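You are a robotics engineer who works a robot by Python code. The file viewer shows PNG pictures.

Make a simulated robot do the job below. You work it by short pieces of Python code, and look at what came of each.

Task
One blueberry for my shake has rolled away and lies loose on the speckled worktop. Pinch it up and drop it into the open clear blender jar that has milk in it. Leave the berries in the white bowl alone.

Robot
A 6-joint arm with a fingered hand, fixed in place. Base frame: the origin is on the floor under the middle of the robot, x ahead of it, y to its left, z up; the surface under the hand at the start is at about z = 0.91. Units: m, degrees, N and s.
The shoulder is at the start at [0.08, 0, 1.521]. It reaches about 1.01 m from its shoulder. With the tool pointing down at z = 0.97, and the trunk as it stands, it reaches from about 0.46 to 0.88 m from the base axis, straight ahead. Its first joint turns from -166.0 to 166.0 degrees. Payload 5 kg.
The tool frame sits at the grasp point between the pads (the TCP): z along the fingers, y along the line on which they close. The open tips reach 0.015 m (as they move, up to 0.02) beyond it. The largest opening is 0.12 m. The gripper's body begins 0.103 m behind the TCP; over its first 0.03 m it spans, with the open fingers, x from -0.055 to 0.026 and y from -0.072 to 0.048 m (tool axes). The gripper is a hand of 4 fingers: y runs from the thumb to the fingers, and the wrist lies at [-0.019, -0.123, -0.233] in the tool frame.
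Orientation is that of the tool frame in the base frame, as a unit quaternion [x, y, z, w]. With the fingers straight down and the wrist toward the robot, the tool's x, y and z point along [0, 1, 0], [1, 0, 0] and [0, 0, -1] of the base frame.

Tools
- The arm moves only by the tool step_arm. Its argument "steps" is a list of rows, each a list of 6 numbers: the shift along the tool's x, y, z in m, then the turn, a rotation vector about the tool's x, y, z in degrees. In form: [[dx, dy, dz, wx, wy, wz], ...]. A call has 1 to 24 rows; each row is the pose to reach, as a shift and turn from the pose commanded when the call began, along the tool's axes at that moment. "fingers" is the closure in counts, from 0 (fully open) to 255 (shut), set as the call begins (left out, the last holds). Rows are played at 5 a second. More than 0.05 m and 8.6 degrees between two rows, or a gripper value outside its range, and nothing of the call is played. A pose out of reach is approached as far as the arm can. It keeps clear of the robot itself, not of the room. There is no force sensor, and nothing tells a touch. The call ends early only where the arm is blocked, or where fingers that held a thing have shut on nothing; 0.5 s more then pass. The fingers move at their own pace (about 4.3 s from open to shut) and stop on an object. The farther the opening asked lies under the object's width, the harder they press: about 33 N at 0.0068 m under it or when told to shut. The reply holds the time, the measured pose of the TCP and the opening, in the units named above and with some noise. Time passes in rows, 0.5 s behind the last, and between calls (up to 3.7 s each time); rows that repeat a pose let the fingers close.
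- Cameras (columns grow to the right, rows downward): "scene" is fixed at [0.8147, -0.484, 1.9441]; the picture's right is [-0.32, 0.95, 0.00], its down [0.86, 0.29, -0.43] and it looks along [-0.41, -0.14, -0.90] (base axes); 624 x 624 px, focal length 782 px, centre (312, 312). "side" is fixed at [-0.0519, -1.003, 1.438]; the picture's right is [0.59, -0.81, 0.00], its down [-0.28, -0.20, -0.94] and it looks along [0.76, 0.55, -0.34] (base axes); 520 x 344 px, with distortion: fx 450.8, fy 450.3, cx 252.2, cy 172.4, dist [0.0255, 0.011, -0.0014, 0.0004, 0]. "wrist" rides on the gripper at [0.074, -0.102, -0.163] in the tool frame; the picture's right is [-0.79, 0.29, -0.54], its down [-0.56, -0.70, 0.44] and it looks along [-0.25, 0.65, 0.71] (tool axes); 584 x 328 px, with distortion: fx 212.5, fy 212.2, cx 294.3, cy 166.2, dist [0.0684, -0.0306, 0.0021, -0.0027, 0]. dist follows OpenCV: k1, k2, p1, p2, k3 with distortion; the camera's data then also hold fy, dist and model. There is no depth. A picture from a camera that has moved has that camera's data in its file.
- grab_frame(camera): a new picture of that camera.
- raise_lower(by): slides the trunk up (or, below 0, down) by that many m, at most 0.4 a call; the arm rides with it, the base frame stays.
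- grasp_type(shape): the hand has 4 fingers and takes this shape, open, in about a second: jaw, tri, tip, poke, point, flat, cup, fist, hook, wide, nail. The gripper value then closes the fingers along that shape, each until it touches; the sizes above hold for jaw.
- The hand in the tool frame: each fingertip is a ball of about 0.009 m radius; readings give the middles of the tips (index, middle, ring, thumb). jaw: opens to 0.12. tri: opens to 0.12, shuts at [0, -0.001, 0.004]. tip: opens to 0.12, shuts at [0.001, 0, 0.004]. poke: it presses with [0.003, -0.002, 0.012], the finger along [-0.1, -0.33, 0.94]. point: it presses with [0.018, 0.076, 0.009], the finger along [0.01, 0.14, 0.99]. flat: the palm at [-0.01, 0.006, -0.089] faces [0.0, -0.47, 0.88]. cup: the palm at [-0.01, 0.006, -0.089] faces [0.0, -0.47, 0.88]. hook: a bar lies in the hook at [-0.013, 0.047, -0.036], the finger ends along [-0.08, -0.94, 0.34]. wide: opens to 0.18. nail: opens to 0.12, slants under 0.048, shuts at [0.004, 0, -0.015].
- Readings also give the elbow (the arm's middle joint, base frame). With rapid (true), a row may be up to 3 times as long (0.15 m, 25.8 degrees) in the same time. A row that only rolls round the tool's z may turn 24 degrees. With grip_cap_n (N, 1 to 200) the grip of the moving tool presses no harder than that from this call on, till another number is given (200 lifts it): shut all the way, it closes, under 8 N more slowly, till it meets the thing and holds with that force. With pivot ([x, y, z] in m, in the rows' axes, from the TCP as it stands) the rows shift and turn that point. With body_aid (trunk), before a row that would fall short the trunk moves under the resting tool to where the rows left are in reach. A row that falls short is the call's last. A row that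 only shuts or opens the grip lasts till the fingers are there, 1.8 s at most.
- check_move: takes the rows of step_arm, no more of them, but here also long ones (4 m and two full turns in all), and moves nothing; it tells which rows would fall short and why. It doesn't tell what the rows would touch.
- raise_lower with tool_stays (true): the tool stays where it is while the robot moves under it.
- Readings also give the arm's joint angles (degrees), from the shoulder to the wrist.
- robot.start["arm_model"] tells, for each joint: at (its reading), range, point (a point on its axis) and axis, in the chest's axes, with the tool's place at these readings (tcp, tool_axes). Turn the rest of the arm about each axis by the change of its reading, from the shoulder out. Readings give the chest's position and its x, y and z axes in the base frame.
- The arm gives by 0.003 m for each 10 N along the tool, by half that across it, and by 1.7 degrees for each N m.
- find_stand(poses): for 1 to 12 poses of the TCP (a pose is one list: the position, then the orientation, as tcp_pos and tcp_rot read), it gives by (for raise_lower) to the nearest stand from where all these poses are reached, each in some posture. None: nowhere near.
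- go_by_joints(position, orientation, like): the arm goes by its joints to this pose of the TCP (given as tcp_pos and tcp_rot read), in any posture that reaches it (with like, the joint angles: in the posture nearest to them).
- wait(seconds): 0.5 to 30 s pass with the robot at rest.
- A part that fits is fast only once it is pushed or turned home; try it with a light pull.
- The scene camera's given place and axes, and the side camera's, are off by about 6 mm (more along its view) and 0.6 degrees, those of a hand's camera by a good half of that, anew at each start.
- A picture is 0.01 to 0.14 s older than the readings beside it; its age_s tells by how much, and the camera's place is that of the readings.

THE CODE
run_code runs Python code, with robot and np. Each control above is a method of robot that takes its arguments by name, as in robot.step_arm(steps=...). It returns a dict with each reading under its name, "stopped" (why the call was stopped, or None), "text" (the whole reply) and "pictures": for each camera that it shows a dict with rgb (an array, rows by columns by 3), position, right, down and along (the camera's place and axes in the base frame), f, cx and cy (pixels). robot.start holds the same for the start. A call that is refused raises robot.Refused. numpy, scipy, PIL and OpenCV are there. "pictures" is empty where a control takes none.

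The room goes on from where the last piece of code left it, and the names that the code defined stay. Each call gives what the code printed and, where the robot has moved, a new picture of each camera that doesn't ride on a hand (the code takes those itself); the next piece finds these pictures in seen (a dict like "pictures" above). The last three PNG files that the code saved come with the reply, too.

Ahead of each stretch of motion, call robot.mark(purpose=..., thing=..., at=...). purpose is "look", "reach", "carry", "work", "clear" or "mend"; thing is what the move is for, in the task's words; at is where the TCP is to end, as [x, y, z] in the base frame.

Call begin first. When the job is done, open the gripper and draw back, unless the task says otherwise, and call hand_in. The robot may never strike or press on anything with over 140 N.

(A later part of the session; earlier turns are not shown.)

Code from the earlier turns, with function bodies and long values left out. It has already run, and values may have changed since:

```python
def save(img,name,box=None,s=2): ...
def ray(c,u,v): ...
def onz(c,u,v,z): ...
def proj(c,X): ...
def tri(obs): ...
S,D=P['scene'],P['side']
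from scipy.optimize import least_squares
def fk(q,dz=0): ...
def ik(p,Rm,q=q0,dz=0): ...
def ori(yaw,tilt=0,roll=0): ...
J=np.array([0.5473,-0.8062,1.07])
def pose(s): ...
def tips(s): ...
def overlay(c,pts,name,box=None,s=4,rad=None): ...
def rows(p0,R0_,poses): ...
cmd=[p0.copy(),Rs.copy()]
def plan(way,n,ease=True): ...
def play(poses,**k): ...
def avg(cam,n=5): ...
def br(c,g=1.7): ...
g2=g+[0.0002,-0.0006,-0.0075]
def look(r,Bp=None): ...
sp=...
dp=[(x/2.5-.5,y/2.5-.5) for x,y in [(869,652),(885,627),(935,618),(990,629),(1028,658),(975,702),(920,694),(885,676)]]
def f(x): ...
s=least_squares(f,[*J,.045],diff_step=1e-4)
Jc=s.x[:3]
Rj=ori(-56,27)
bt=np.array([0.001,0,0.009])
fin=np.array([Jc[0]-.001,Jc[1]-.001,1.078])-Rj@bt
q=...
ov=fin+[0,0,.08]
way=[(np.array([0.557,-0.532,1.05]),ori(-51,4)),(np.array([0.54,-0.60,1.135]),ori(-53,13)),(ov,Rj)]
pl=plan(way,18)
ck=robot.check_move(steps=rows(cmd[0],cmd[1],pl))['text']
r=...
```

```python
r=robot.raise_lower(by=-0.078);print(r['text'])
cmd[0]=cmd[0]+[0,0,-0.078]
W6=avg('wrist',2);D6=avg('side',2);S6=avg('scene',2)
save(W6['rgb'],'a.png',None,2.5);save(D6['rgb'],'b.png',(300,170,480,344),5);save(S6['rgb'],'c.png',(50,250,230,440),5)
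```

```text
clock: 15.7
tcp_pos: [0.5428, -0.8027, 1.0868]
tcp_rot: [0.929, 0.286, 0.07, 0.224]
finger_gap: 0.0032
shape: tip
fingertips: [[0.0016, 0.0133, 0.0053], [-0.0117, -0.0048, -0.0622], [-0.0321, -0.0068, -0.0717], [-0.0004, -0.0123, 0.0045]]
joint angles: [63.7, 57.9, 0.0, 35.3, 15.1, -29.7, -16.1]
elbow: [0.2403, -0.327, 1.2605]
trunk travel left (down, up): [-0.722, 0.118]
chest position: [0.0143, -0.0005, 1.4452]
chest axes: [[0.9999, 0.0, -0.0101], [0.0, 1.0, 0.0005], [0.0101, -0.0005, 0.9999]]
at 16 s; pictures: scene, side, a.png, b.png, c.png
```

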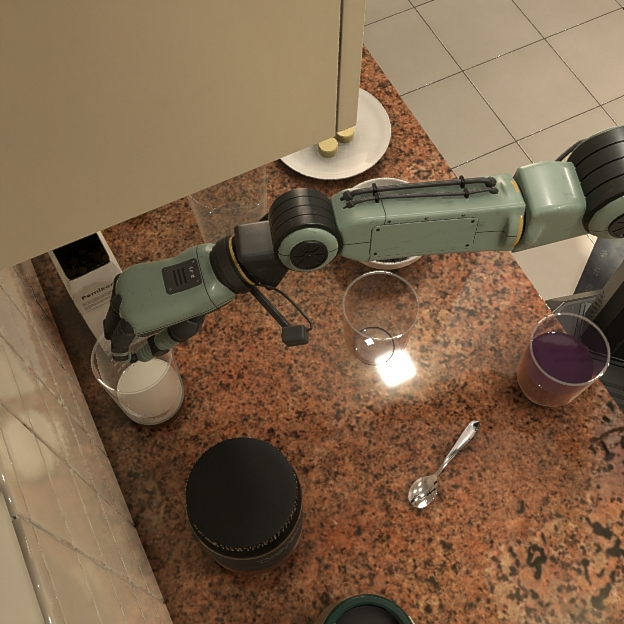

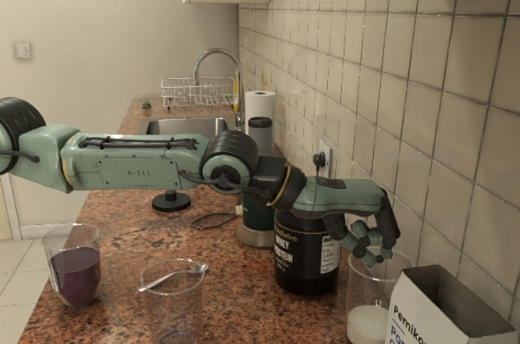

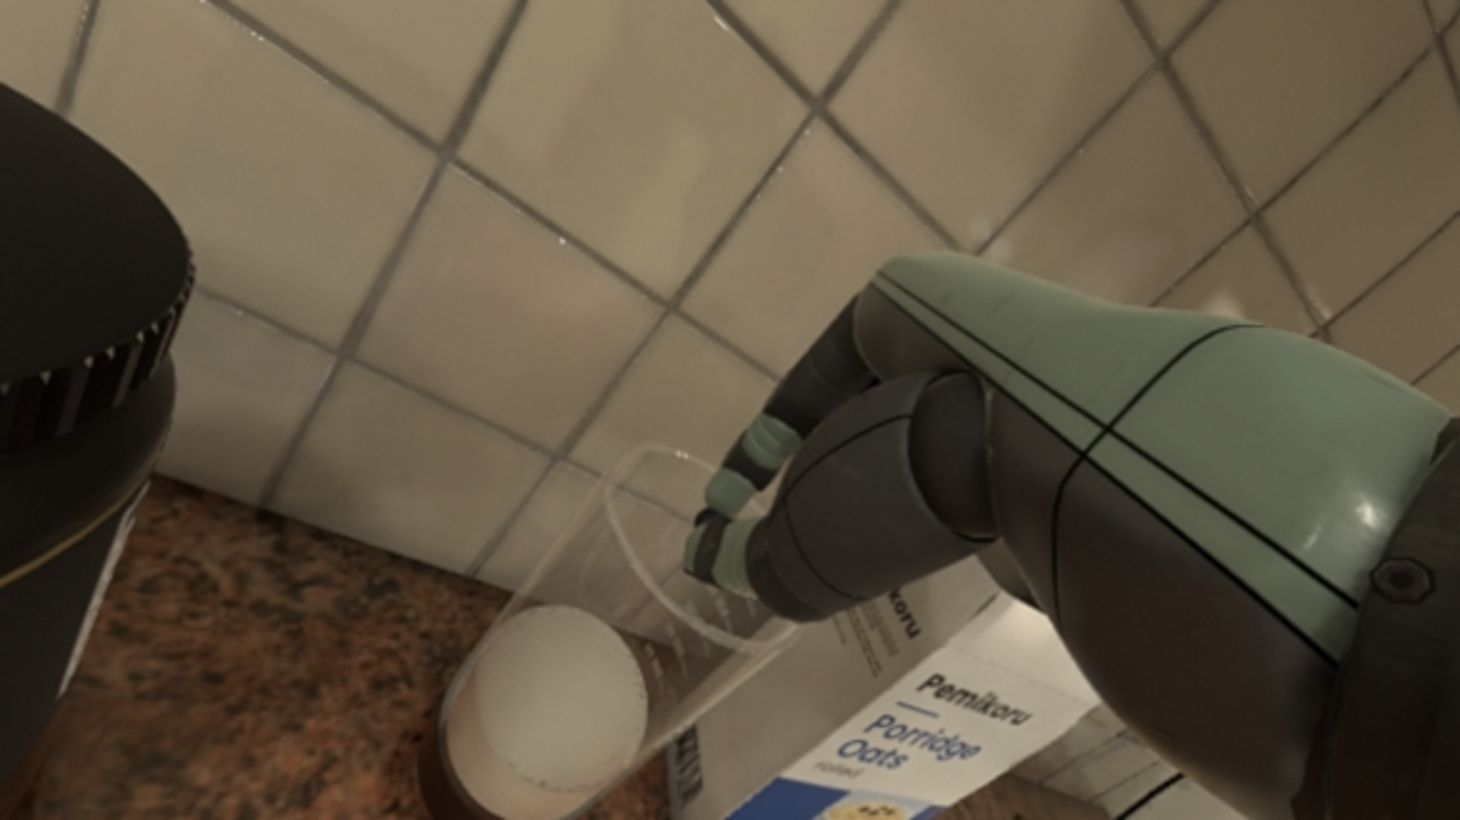

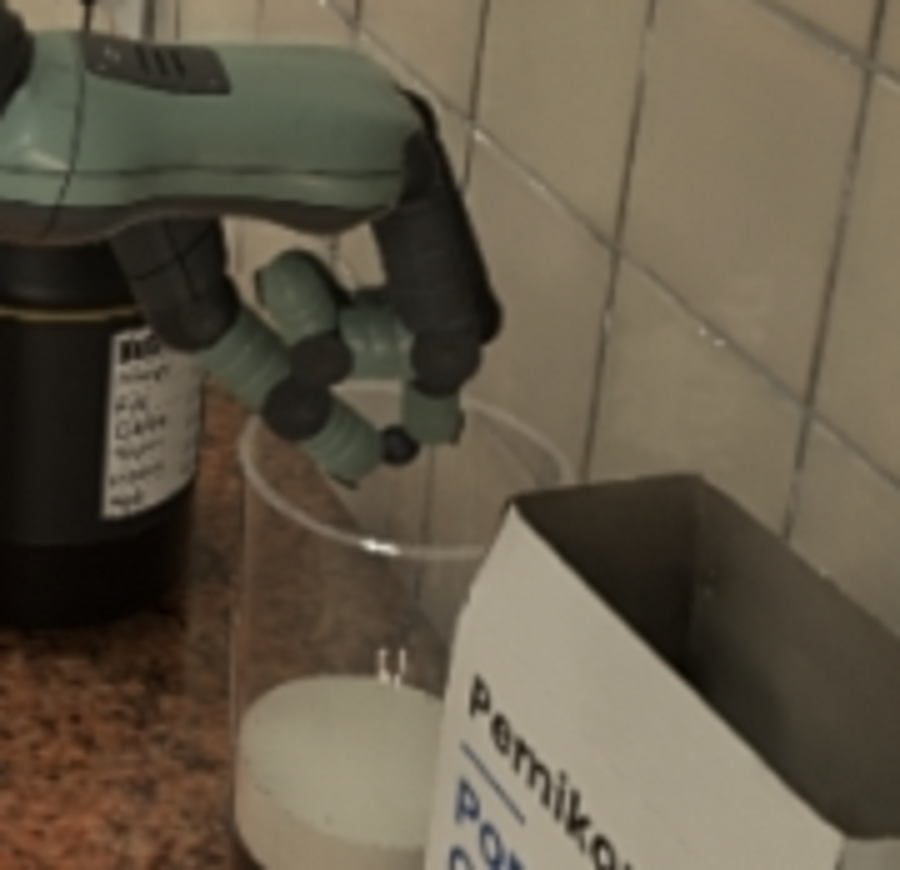

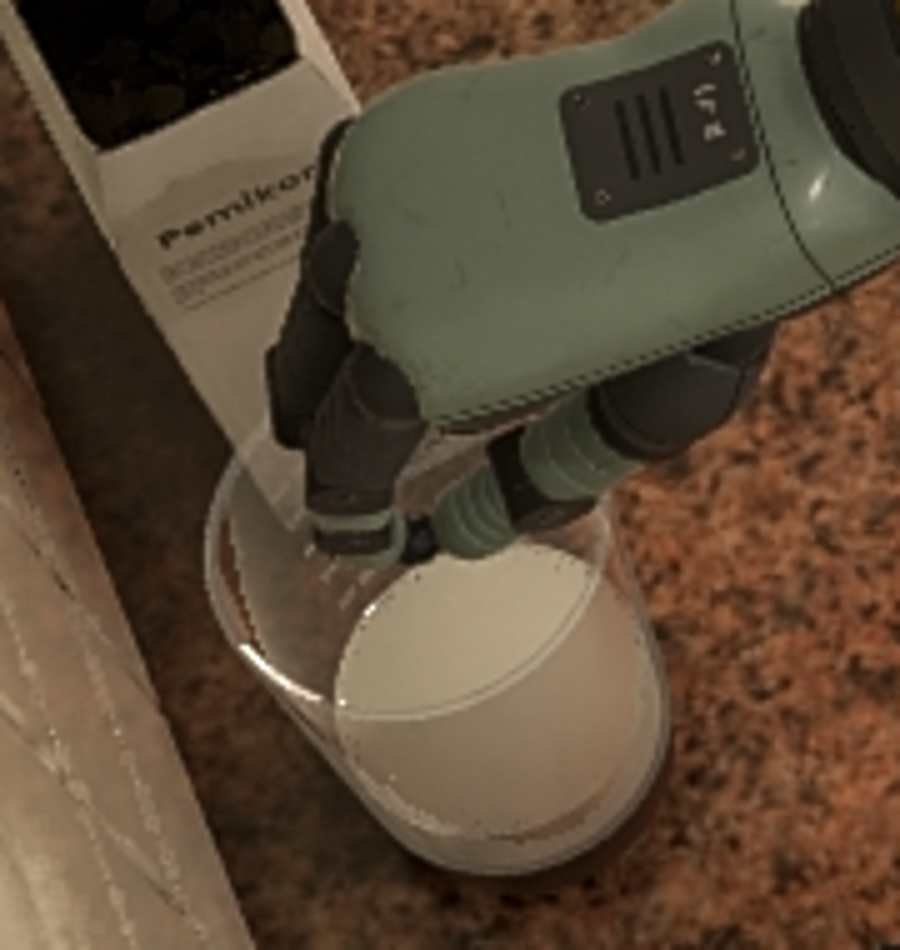

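```python
robot.mark(purpose='clear',thing='blueberry into the blender jar',at=list(map(float,cmd[0])))
r=play([(cmd[0].copy(),cmd[1].copy())],fingers=200)
W7=avg('wrist',2);D7=avg('side',2);S7=avg('scene',2)
save(W7['rgb'],'a.png',(140,140,380,328),5);save(D7['rgb'],'b.png',(300,170,480,344),5);save(S7['rgb'],'c.png',(50,250,230,440),5)
```

```text
clock: 17.6
tcp_pos: [0.5432, -0.8014, 1.0862]
tcp_rot: [0.929, 0.286, 0.069, 0.224]
finger_gap: 0.0259
shape: tip
fingertips: [[0.0005, 0.0221, 0.0052], [-0.0118, -0.004, -0.0562], [-0.0338, -0.0083, -0.0655], [0.0006, -0.0241, 0.004]]
joint angles: [63.7, 57.9, 0.0, 35.3, 15.1, -29.7, -16.1]
elbow: [0.2403, -0.327, 1.2605]
joints allow a turn about the tool's z of: [40.0, 0.0]
trunk travel left (down, up): [-0.722, 0.118]
chest position: [0.0143, -0.0006, 1.4452]
chest axes: [[0.9999, 0.0, -0.0101], [0.0, 1.0, 0.0005], [0.0101, -0.0005, 0.9999]]
at 18 s; pictures: scene, side, a.png, b.png, c.png
```

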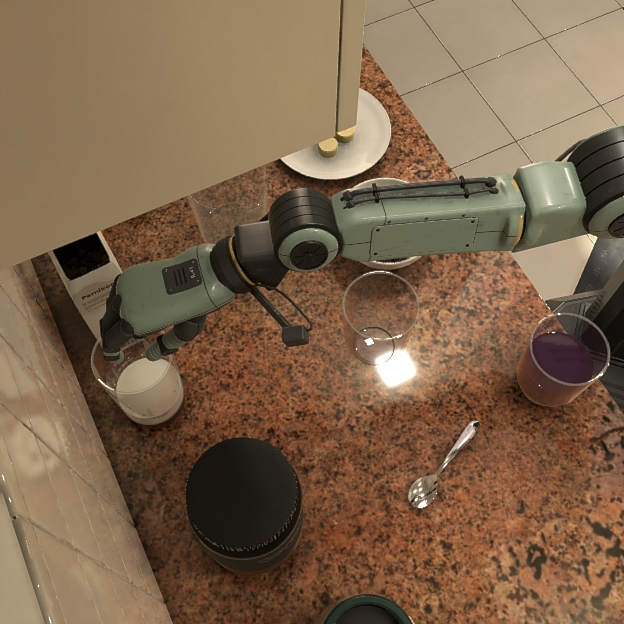

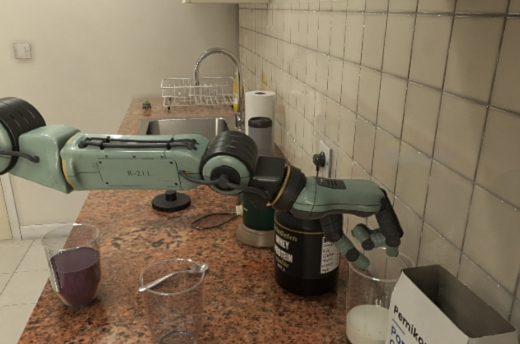

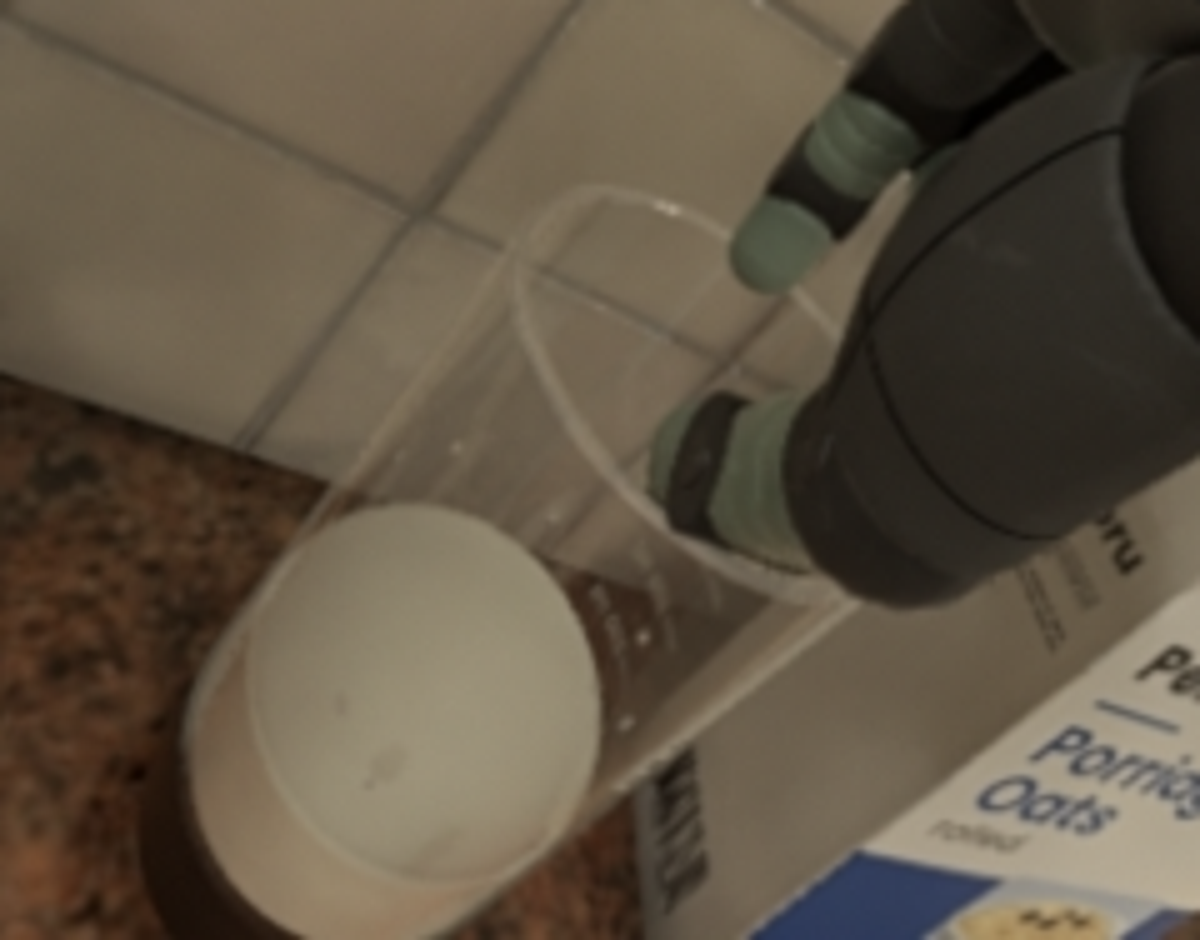

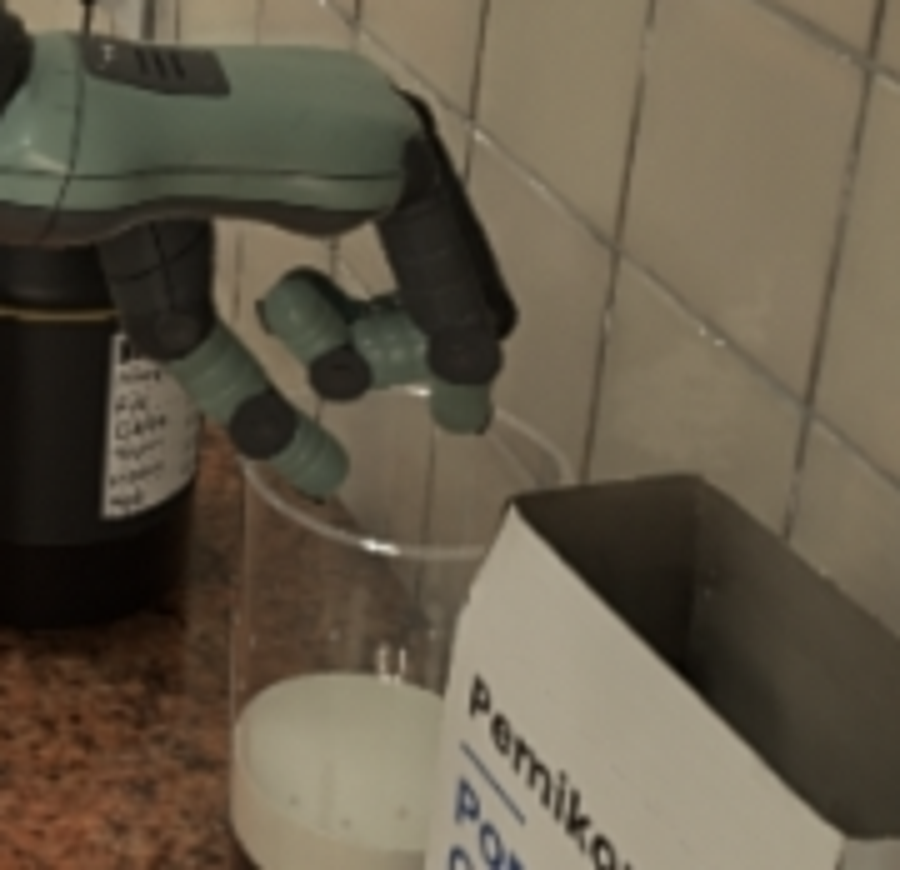

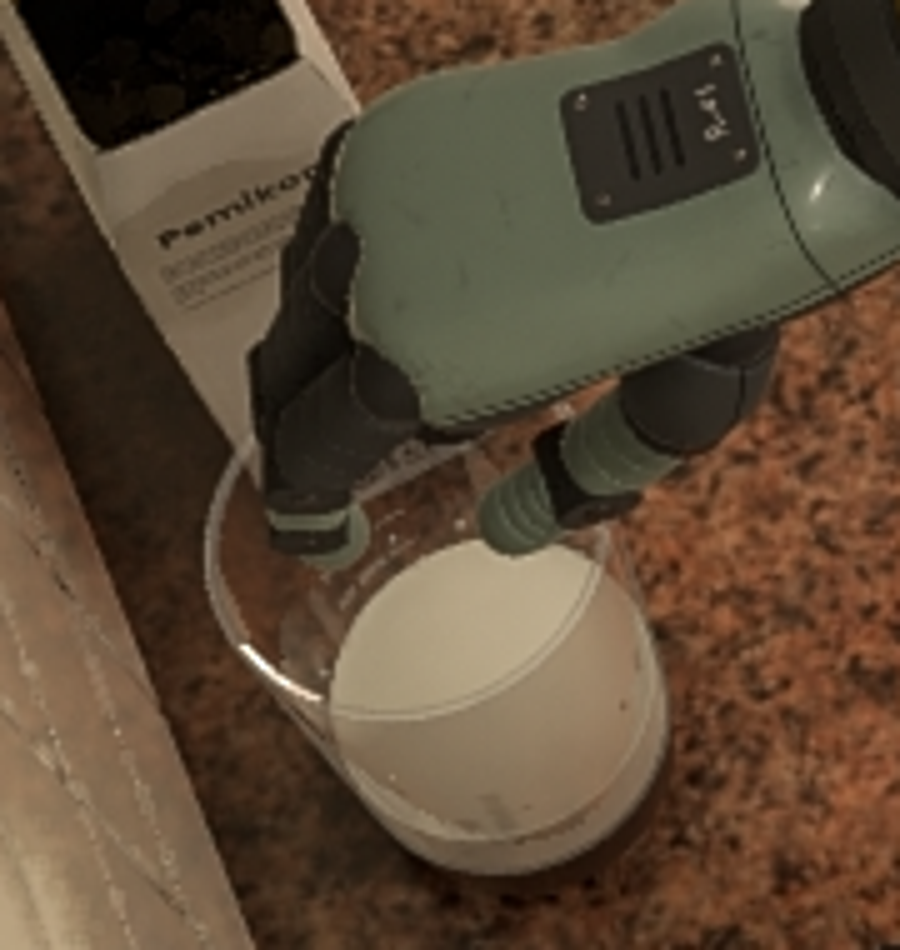

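```python
end=np.array([0.53,-0.56,1.19])
robot.mark(purpose='clear',thing='blender jar with milk',at=list(map(float,end)))
r=play(plan([(cmd[0]+[0,0.002,0.065],Rj)],4))
r=play(plan([(np.array([0.53,-0.70,1.18]),ori(-54,25)),(end,ori(-50,20))],11),fingers=0)
S8=avg('scene',2);D8=avg('side',2)
save(S8['rgb'],'a.png',(20,220,280,480),4)
save(D8['rgb'],'b.png',(300,170,480,344),5)
d=np.abs(S8['rgb']*(S['rgb'][400:].mean()/S8['rgb'][400:].mean())-S['rgb']).max(2)
save(np.clip(np.dstack([d]*3)*4,0,255),'c.png',None,1.5)
```

```text
clock: 19.0
tcp_pos: [0.5406, -0.7981, 1.15]
tcp_rot: [0.929, 0.286, 0.069, 0.224]
finger_gap: 0.0259
shape: tip
fingertips: [[0.0005, 0.0221, 0.0052], [-0.0118, -0.004, -0.0562], [-0.0338, -0.0083, -0.0655], [0.0006, -0.0241, 0.004]]
joint angles: [63.7, 57.3, 0.0, 47.1, 11.4, -40.6, -11.6]
elbow: [0.2406, -0.3281, 1.257]
joints allow a turn about the tool's z of: [50.0, -30.0]
trunk travel left (down, up): [-0.722, 0.118]
chest position: [0.0142, -0.0005, 1.4452]
chest axes: [[0.9999, 0.0, -0.01], [0.0, 1.0, 0.0005], [0.01, -0.0005, 0.9999]]
clock: 22.3
tcp_pos: [0.5285, -0.5576, 1.1883]
tcp_rot: [0.925, 0.337, 0.061, 0.163]
finger_gap: 0.1106
shape: tip
fingertips: [[0.0003, 0.0629, 0.0053], [-0.0118, -0.004, -0.0562], [-0.0338, -0.0083, -0.0655], [0.0, -0.0695, 0.002]]
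joint angles: [54.9, 34.9, 0.0, 105.0, 4.5, -82.6, -2.7]
elbow: [0.2335, -0.2176, 1.1308]
joints allow a turn about the tool's z of: [100.0, -110.0]
trunk travel left (down, up): [-0.722, 0.118]
chest position: [0.0142, -0.0004, 1.4452]
chest axes: [[0.9999, 0.0, -0.01], [0.0, 1.0, 0.0004], [0.01, -0.0004, 0.9999]]
at 23 s; pictures: scene, side, a.png, b.png, c.png
```

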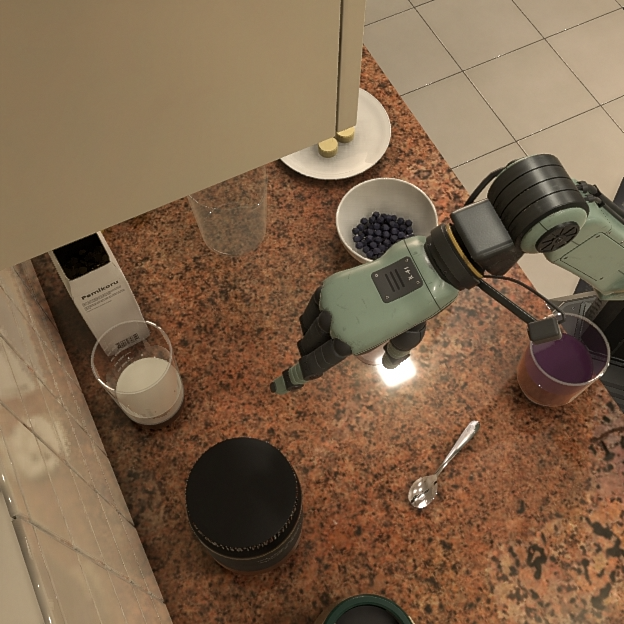

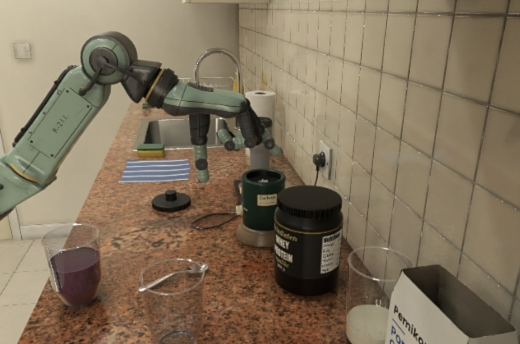

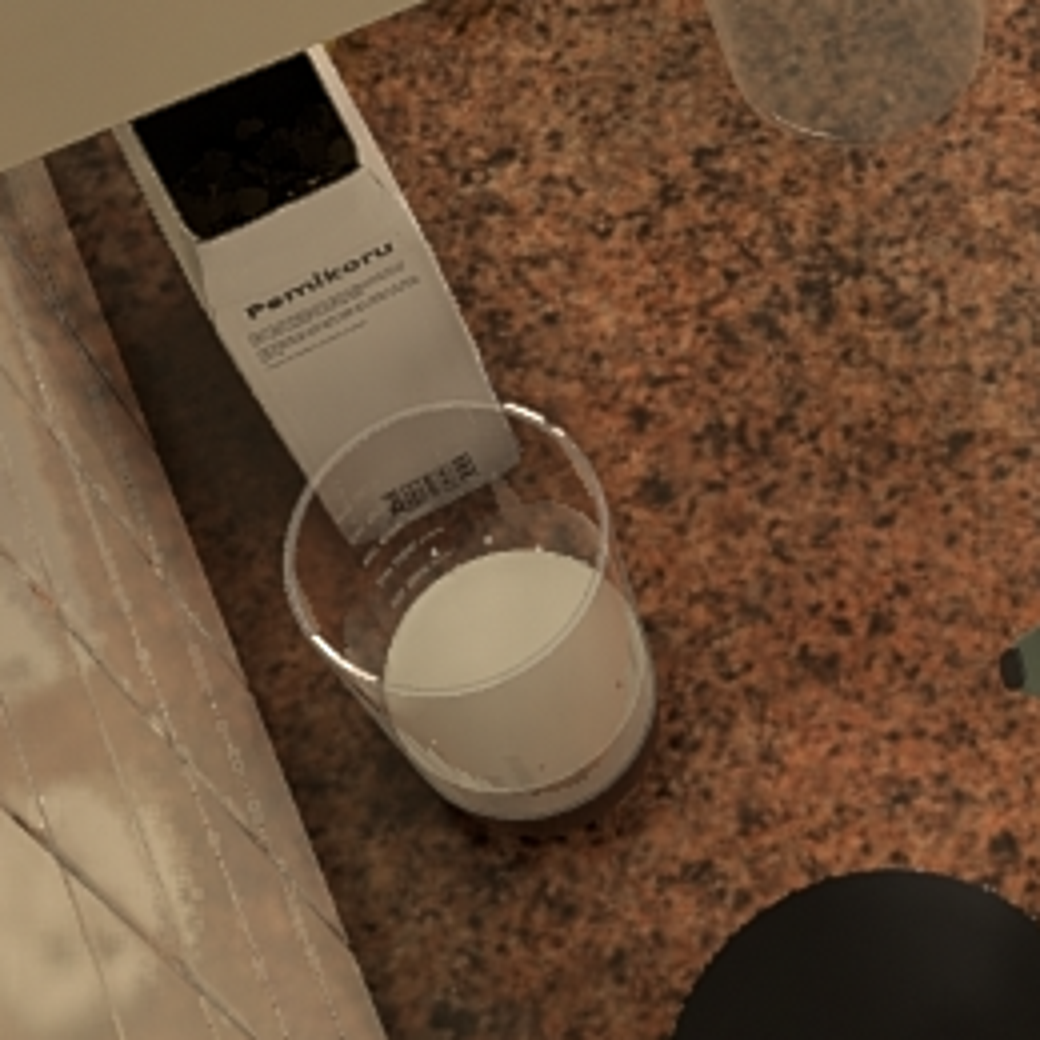

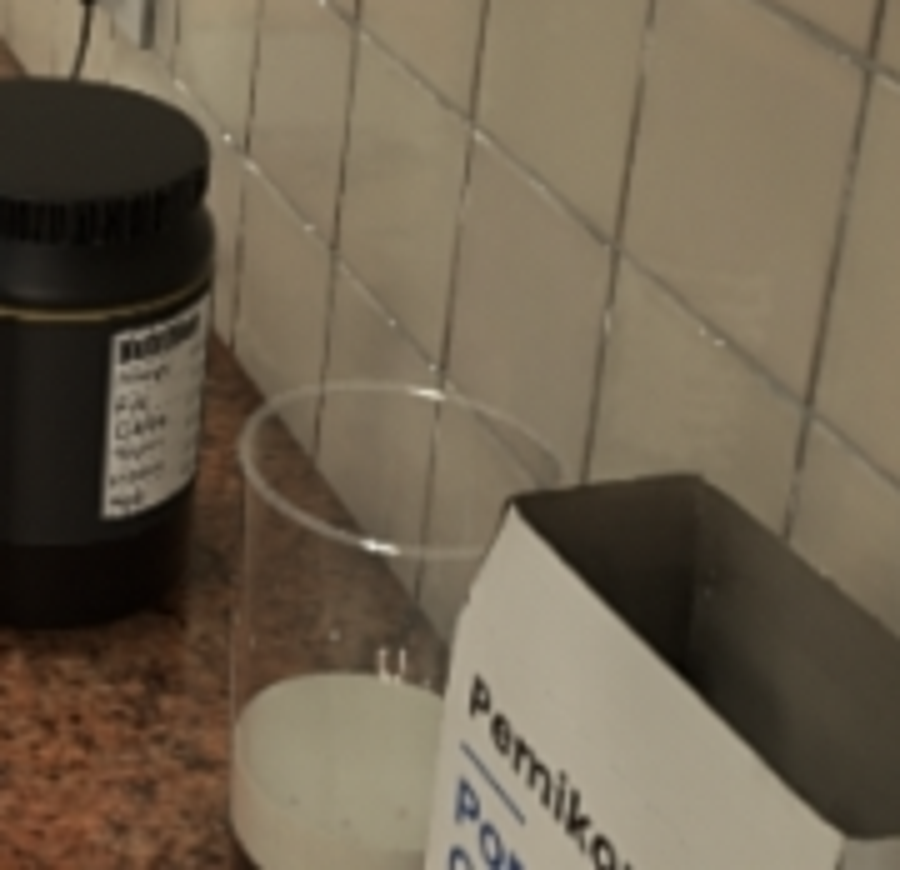

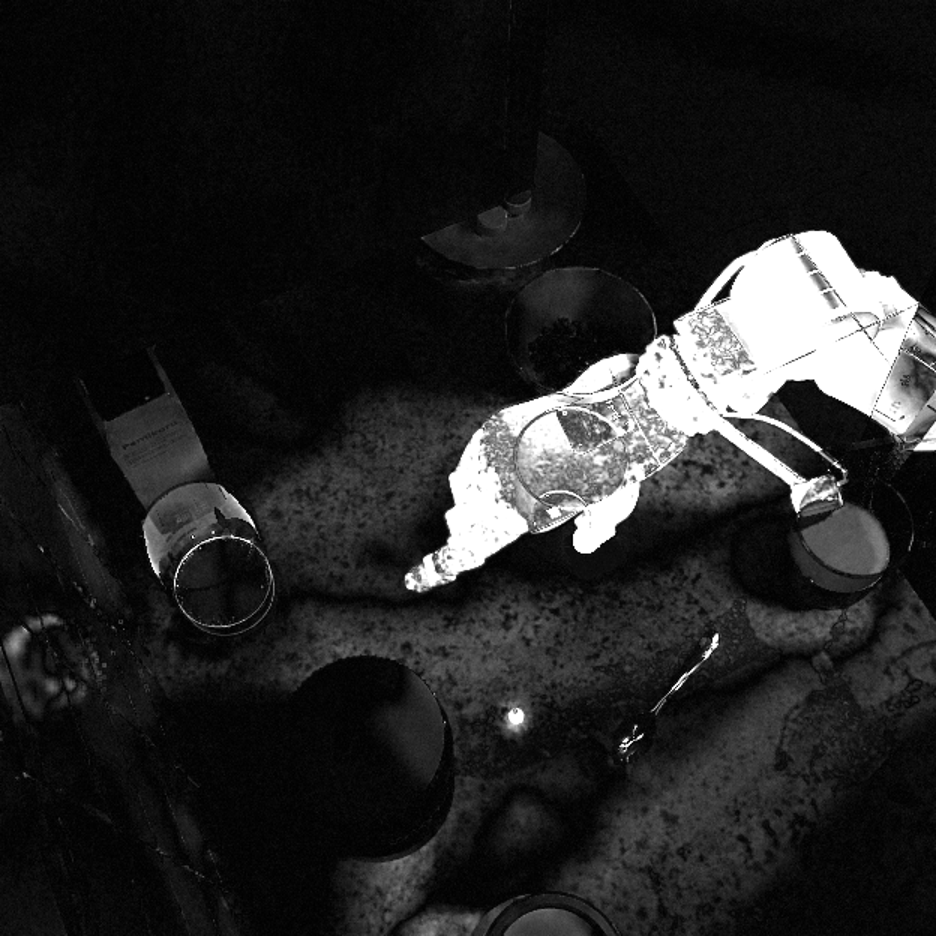

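Request:
hand_in()

```text
Handed in.
```

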